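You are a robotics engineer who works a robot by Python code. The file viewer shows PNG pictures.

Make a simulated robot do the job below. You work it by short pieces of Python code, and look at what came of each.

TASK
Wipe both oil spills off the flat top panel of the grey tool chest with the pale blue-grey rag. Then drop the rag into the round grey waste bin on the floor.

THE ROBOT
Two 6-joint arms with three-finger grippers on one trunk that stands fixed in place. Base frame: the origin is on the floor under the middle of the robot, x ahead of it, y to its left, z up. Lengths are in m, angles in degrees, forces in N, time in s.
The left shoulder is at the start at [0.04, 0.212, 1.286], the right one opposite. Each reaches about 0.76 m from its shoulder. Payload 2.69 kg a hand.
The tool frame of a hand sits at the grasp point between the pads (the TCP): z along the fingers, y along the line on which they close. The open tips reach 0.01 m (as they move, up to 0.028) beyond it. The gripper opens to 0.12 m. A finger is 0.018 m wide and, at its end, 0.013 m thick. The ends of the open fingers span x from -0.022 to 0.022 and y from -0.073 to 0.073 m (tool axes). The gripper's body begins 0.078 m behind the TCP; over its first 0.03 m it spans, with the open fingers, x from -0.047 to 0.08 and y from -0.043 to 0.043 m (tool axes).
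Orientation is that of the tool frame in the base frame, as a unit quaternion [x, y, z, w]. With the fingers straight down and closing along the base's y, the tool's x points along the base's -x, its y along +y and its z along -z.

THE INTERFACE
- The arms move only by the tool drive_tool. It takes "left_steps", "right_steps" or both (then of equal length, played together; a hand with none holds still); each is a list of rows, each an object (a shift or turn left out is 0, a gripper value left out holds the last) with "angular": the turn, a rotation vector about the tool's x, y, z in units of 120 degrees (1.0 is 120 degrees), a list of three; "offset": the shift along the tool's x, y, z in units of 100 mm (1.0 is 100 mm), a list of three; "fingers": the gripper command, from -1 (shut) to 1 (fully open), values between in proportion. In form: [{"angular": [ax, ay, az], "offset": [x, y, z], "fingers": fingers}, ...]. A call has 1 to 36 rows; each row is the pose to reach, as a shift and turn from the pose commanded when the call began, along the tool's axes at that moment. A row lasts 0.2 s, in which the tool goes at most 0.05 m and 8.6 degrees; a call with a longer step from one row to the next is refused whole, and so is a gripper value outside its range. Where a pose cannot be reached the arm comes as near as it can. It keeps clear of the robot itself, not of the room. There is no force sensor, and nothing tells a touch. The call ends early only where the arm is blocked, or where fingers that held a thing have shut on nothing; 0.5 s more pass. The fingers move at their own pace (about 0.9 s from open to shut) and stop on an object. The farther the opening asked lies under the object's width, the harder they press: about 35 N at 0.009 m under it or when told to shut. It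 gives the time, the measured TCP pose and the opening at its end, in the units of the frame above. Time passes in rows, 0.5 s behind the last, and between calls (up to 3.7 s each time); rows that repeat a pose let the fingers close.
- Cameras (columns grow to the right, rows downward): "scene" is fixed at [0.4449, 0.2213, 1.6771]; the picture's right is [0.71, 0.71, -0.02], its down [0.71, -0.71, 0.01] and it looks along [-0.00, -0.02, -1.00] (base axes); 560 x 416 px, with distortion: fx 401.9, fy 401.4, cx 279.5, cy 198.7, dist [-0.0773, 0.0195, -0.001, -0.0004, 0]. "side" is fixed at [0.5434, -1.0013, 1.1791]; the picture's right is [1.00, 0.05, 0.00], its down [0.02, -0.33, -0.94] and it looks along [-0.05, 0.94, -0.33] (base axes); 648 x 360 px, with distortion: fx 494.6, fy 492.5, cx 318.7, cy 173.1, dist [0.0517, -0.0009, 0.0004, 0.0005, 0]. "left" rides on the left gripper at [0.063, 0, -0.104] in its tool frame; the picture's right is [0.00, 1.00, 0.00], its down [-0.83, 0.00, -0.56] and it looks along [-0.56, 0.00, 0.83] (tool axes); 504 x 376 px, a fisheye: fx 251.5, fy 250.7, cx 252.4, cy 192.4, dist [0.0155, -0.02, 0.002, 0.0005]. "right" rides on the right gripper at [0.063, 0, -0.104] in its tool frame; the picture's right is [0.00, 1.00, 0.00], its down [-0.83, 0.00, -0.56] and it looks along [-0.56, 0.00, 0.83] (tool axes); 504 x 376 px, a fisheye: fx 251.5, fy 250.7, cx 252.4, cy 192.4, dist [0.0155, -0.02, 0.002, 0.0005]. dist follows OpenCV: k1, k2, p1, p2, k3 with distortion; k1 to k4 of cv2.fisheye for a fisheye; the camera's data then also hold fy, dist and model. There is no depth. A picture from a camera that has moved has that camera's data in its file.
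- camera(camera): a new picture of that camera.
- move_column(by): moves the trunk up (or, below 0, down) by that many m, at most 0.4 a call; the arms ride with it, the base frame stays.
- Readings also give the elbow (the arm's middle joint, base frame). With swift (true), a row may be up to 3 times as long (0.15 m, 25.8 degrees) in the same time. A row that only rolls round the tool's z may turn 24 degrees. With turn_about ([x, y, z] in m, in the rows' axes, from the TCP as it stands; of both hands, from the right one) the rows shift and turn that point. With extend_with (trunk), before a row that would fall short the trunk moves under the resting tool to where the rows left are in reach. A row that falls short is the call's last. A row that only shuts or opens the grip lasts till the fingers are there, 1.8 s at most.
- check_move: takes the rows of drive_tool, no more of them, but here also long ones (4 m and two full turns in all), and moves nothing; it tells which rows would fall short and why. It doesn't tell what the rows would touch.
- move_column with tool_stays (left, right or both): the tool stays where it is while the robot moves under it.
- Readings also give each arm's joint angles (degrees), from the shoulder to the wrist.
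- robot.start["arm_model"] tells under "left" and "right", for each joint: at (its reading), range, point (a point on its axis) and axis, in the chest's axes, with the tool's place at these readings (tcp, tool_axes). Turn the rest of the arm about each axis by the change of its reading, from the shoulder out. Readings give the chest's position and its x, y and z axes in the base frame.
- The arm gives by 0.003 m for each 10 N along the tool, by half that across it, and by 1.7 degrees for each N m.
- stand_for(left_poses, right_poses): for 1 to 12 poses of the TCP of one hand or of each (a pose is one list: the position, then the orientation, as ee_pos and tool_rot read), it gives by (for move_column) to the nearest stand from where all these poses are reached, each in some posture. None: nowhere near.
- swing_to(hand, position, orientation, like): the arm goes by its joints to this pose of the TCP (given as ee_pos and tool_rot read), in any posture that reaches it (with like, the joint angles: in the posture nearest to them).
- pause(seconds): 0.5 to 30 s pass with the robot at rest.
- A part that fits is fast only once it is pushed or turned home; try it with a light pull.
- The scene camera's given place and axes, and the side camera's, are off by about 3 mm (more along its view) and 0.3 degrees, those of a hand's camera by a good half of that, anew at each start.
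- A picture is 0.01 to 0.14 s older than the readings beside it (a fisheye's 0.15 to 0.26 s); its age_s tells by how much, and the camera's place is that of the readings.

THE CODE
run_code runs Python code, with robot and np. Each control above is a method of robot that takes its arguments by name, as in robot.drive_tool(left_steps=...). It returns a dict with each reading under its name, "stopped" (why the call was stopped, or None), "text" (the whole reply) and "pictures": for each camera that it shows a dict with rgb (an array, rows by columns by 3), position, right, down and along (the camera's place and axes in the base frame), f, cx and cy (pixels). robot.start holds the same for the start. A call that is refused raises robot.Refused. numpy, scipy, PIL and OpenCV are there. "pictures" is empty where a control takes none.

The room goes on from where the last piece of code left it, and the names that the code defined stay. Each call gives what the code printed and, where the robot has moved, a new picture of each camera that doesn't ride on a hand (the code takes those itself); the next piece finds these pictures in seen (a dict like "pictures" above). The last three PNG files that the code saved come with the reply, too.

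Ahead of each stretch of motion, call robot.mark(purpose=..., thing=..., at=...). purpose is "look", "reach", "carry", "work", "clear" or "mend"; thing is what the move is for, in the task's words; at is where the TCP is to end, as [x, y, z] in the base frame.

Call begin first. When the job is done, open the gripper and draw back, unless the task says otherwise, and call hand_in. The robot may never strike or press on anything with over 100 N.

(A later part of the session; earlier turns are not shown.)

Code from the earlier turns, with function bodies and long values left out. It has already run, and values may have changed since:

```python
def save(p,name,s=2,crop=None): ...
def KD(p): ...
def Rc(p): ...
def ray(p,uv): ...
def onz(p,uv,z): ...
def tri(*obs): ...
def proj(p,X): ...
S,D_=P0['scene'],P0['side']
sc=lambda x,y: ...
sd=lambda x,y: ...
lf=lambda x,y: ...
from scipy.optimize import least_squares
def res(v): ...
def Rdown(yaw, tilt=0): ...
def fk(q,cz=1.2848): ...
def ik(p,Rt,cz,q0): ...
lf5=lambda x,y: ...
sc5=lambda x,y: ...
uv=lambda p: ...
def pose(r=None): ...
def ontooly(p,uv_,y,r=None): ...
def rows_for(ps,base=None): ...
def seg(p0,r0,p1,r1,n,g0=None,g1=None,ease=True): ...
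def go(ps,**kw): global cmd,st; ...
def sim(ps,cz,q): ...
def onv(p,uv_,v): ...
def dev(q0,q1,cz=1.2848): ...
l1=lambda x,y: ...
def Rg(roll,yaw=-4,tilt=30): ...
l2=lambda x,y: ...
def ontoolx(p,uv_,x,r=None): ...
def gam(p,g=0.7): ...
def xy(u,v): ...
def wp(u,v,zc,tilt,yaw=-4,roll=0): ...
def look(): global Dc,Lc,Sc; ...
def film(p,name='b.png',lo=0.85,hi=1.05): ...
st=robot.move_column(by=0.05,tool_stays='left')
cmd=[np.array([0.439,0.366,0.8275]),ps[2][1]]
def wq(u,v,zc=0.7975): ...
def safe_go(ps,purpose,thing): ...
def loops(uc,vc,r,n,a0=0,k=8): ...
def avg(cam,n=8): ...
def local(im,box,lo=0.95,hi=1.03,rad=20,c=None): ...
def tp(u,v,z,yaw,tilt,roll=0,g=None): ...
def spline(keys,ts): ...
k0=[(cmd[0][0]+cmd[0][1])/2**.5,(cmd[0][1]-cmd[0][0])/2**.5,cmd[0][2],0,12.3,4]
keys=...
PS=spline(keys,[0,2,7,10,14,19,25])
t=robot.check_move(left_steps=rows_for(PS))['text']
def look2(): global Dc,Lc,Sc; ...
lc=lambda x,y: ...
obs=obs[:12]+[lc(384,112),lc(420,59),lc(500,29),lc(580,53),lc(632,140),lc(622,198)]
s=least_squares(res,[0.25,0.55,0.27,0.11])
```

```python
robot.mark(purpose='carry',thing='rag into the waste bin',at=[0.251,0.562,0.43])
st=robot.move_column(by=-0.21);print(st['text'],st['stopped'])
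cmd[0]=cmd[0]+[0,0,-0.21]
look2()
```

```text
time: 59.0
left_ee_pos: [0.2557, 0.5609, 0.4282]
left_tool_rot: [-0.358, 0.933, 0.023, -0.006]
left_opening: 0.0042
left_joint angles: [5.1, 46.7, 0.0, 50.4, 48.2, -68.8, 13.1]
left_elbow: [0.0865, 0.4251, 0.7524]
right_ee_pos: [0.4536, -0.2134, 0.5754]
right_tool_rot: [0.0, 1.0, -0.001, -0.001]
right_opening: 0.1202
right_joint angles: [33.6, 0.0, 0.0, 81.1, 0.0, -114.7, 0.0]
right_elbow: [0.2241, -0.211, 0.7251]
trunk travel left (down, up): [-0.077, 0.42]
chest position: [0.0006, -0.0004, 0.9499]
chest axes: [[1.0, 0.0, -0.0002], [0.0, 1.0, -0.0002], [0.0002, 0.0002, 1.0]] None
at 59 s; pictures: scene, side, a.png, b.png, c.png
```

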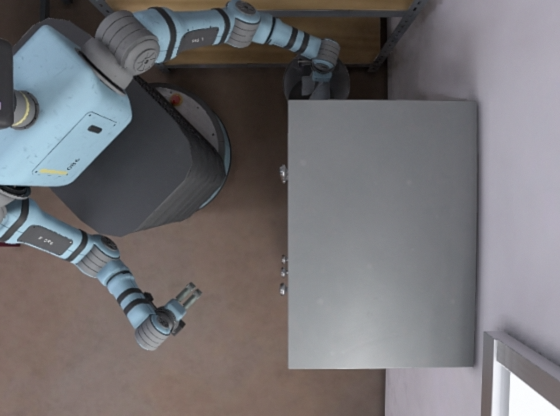

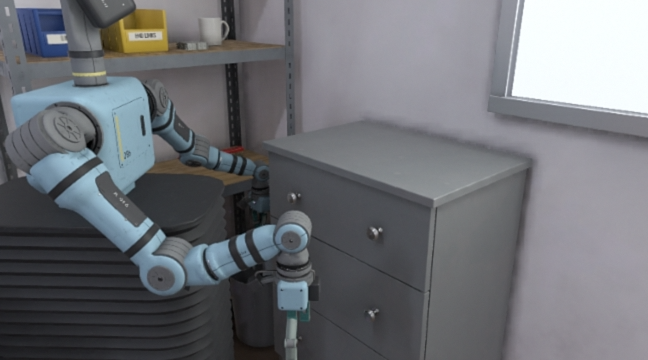

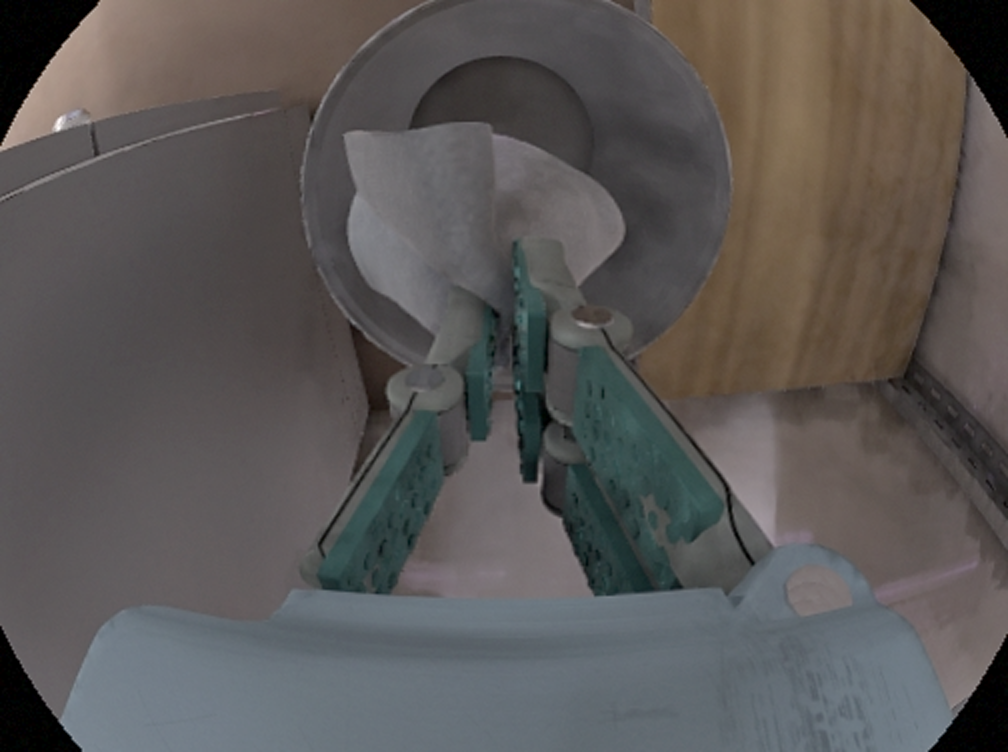

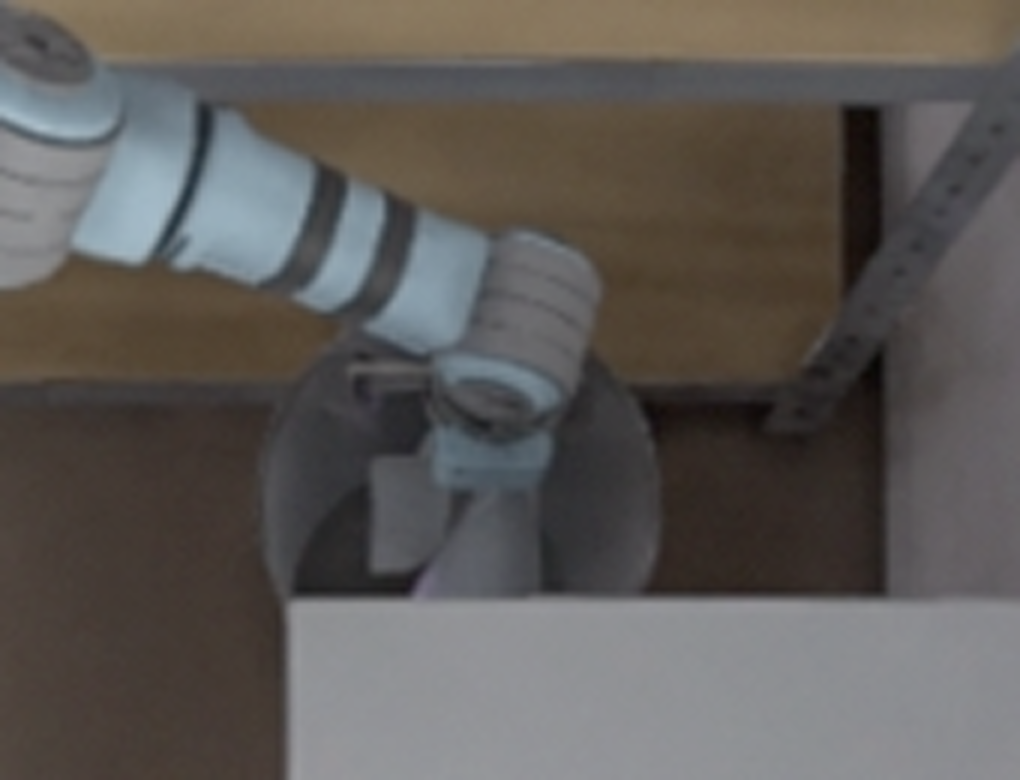

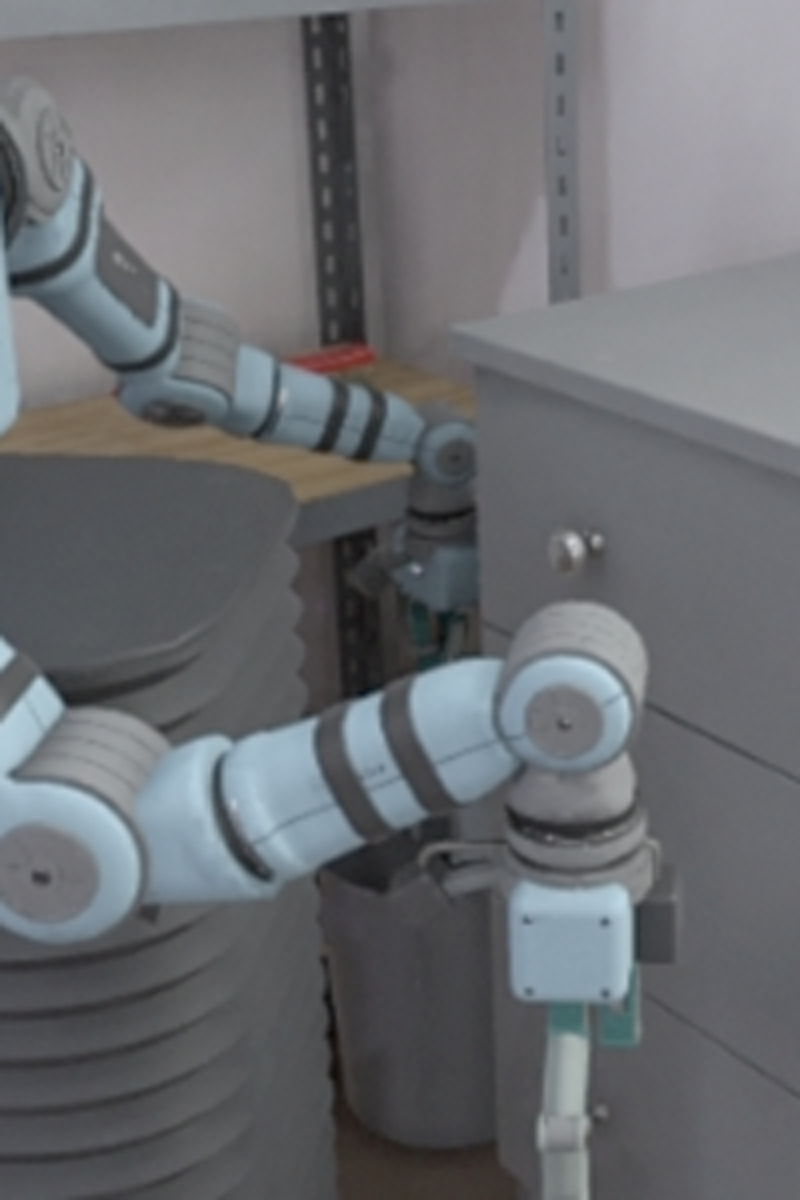

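```python
robot.mark(purpose='clear',thing='rag in the waste bin',at=cmd[0].tolist())
go([(cmd[0],cmd[1],0.12)])
look2()
```

```text
time: 60.2
left_ee_pos: [0.2556, 0.5606, 0.4281]
left_tool_rot: [-0.358, 0.933, 0.023, -0.007]
left_opening: 0.1199
left_joint angles: [5.0, 46.7, 0.0, 50.5, 48.1, -68.8, 13.2]
left_elbow: [0.0865, 0.4251, 0.7524]
right_ee_pos: [0.4535, -0.2133, 0.575]
right_tool_rot: [0.0, 1.0, -0.001, -0.001]
right_opening: 0.1202
right_joint angles: [33.6, 0.0, 0.0, 81.1, 0.0, -114.7, 0.0]
right_elbow: [0.2224, -0.2104, 0.7182]
left joints allow a turn about the tool's z of: [180.0, -160.0]
trunk travel left (down, up): [-0.077, 0.42]
chest position: [0.0006, -0.0004, 0.9499]
chest axes: [[1.0, 0.0, -0.0002], [0.0, 1.0, -0.0002], [0.0002, 0.0002, 1.0]]
err [ 0.0046 -0.0015 -0.0019] [-0.06 -0.31 -0.02]
at 60 s; pictures: scene, side, a.png, b.png, c.png
```

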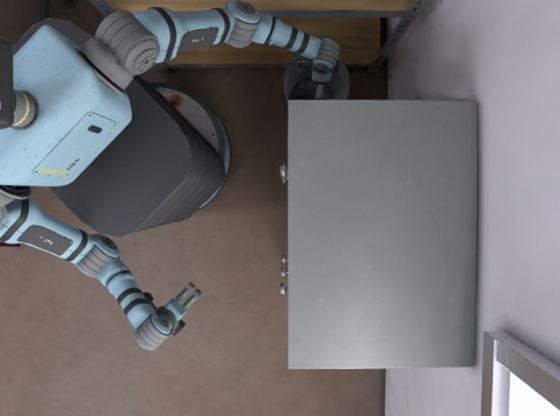

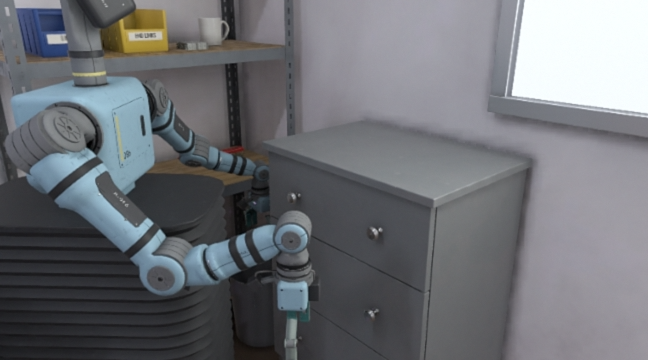

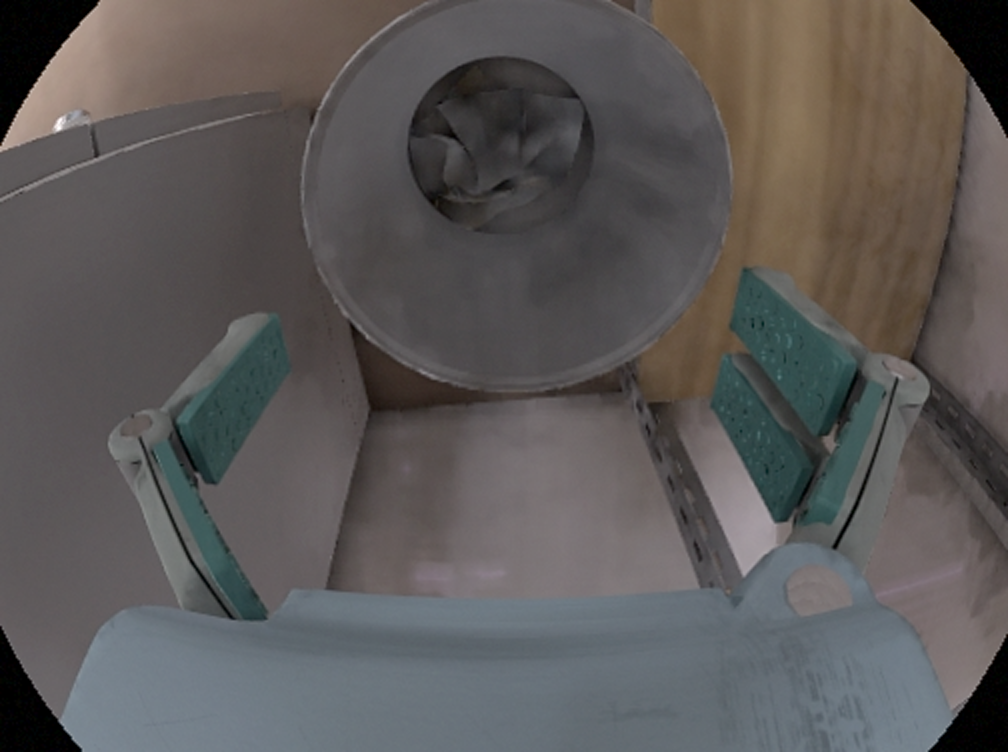

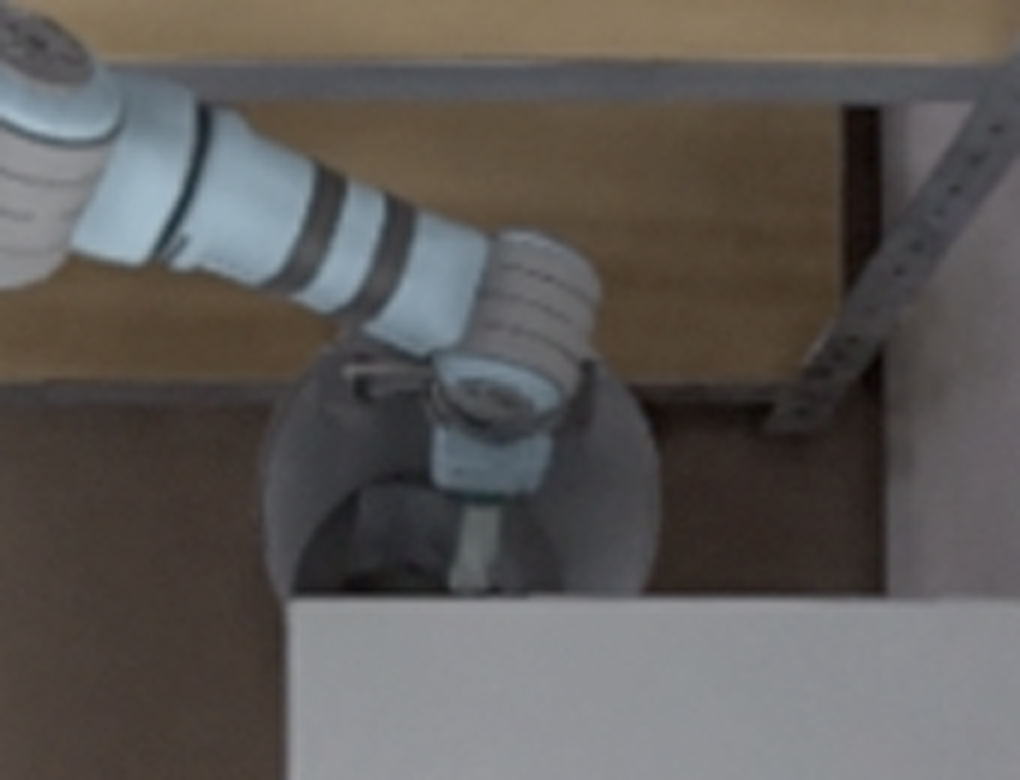

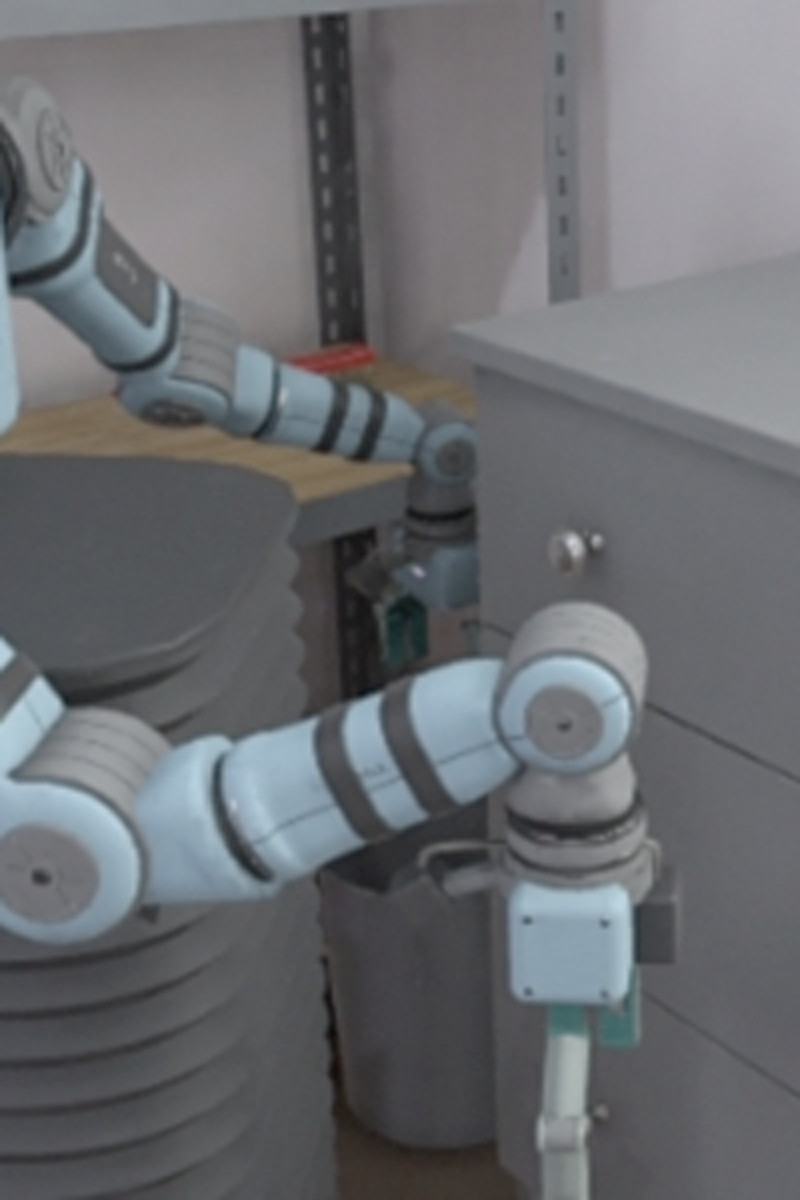

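```python
robot.mark(purpose='clear',thing='waste bin',at=[0.255,0.561,0.628])
st=robot.move_column(by=0.2);print(st['text'],st['stopped'])
look2();a6=avg('scene')
save(np.hstack([np.array(S['rgb'])[40:380,270:490],a6[40:380,270:490]]),'b.png',2.5)
film({'rgb':a6},'c.png',0.9,1.05);
```

```text
time: 63.2
left_ee_pos: [0.2552, 0.5601, 0.6284]
left_tool_rot: [-0.358, 0.933, 0.023, -0.007]
left_opening: 0.1199
left_joint angles: [5.0, 46.6, 0.0, 50.3, 48.1, -68.7, 13.0]
left_elbow: [0.0875, 0.4249, 0.9528]
right_ee_pos: [0.4535, -0.2112, 0.7734]
right_tool_rot: [0.0, 1.0, -0.001, -0.002]
right_opening: 0.1202
right_joint angles: [33.5, 0.0, 0.0, 80.9, 0.0, -114.4, 0.0]
right_elbow: [0.2234, -0.2112, 0.9215]
trunk travel left (down, up): [-0.277, 0.22]
chest position: [0.0002, -0.0001, 1.15]
chest axes: [[1.0, 0.0, -0.0002], [0.0, 1.0, -0.0002], [0.0002, 0.0002, 1.0]] None
scene diff 0.8007268772893773
A [1.008 1.006 1.005] B [1.001 0.999 1.   ]
at 63 s; pictures: scene, side, a.png, b.png, c.png
```

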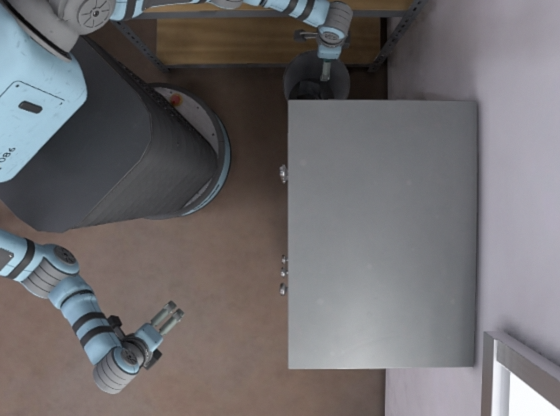

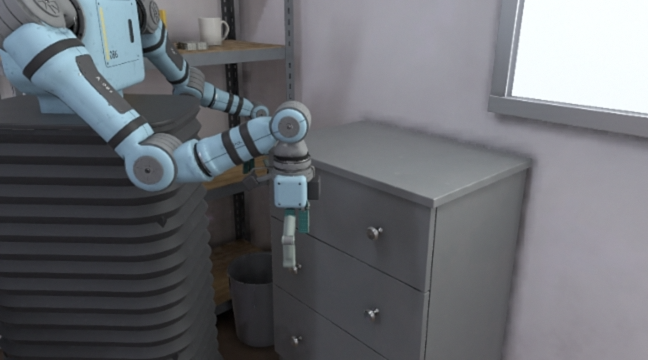

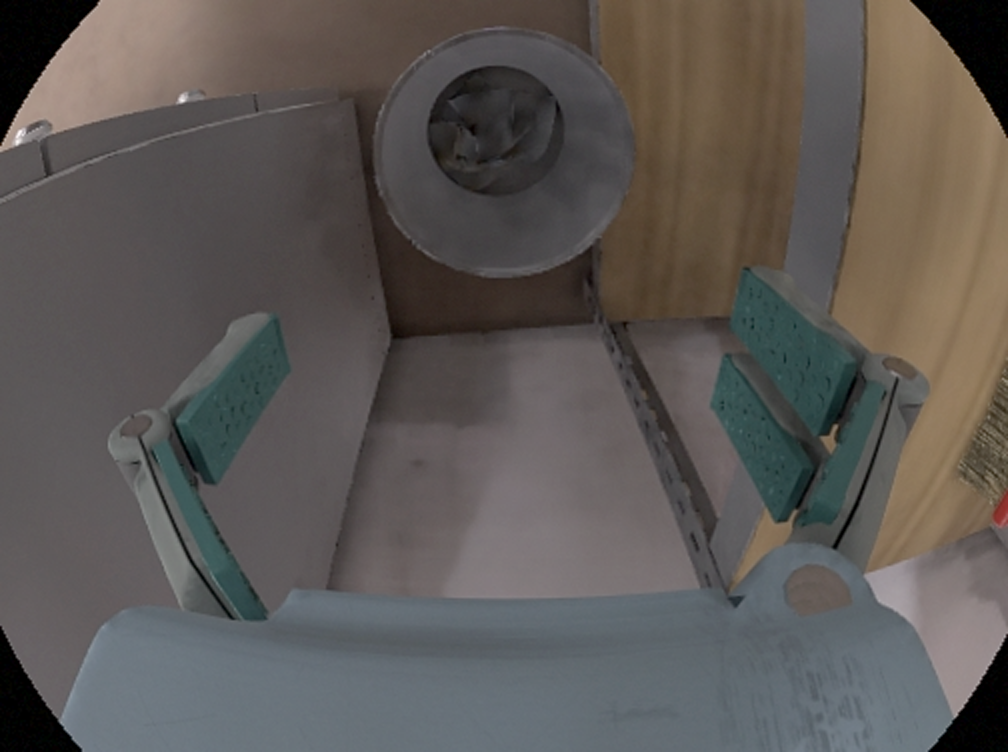

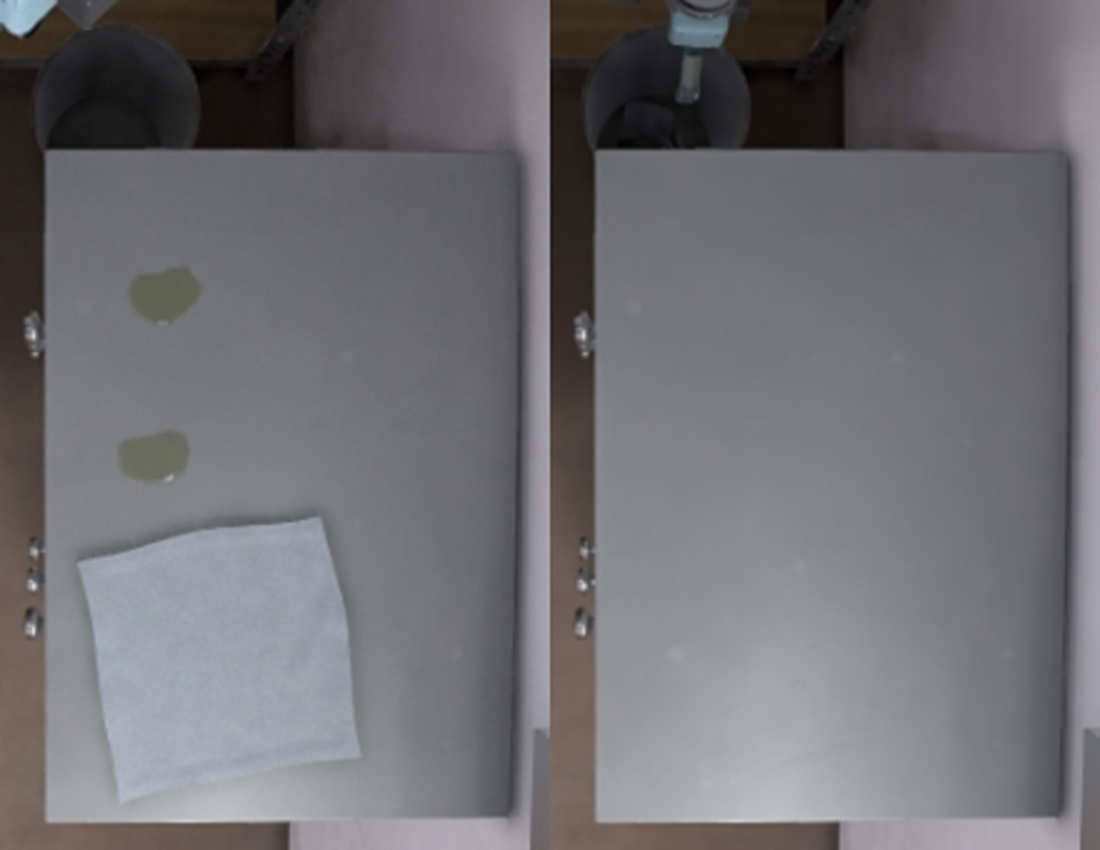

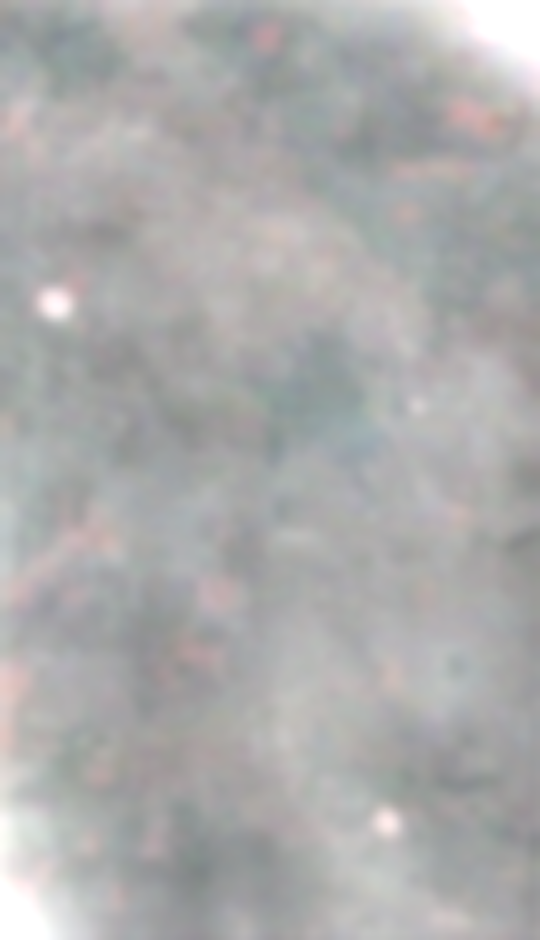

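Request:
hand_in()

```text
Handed in.
```

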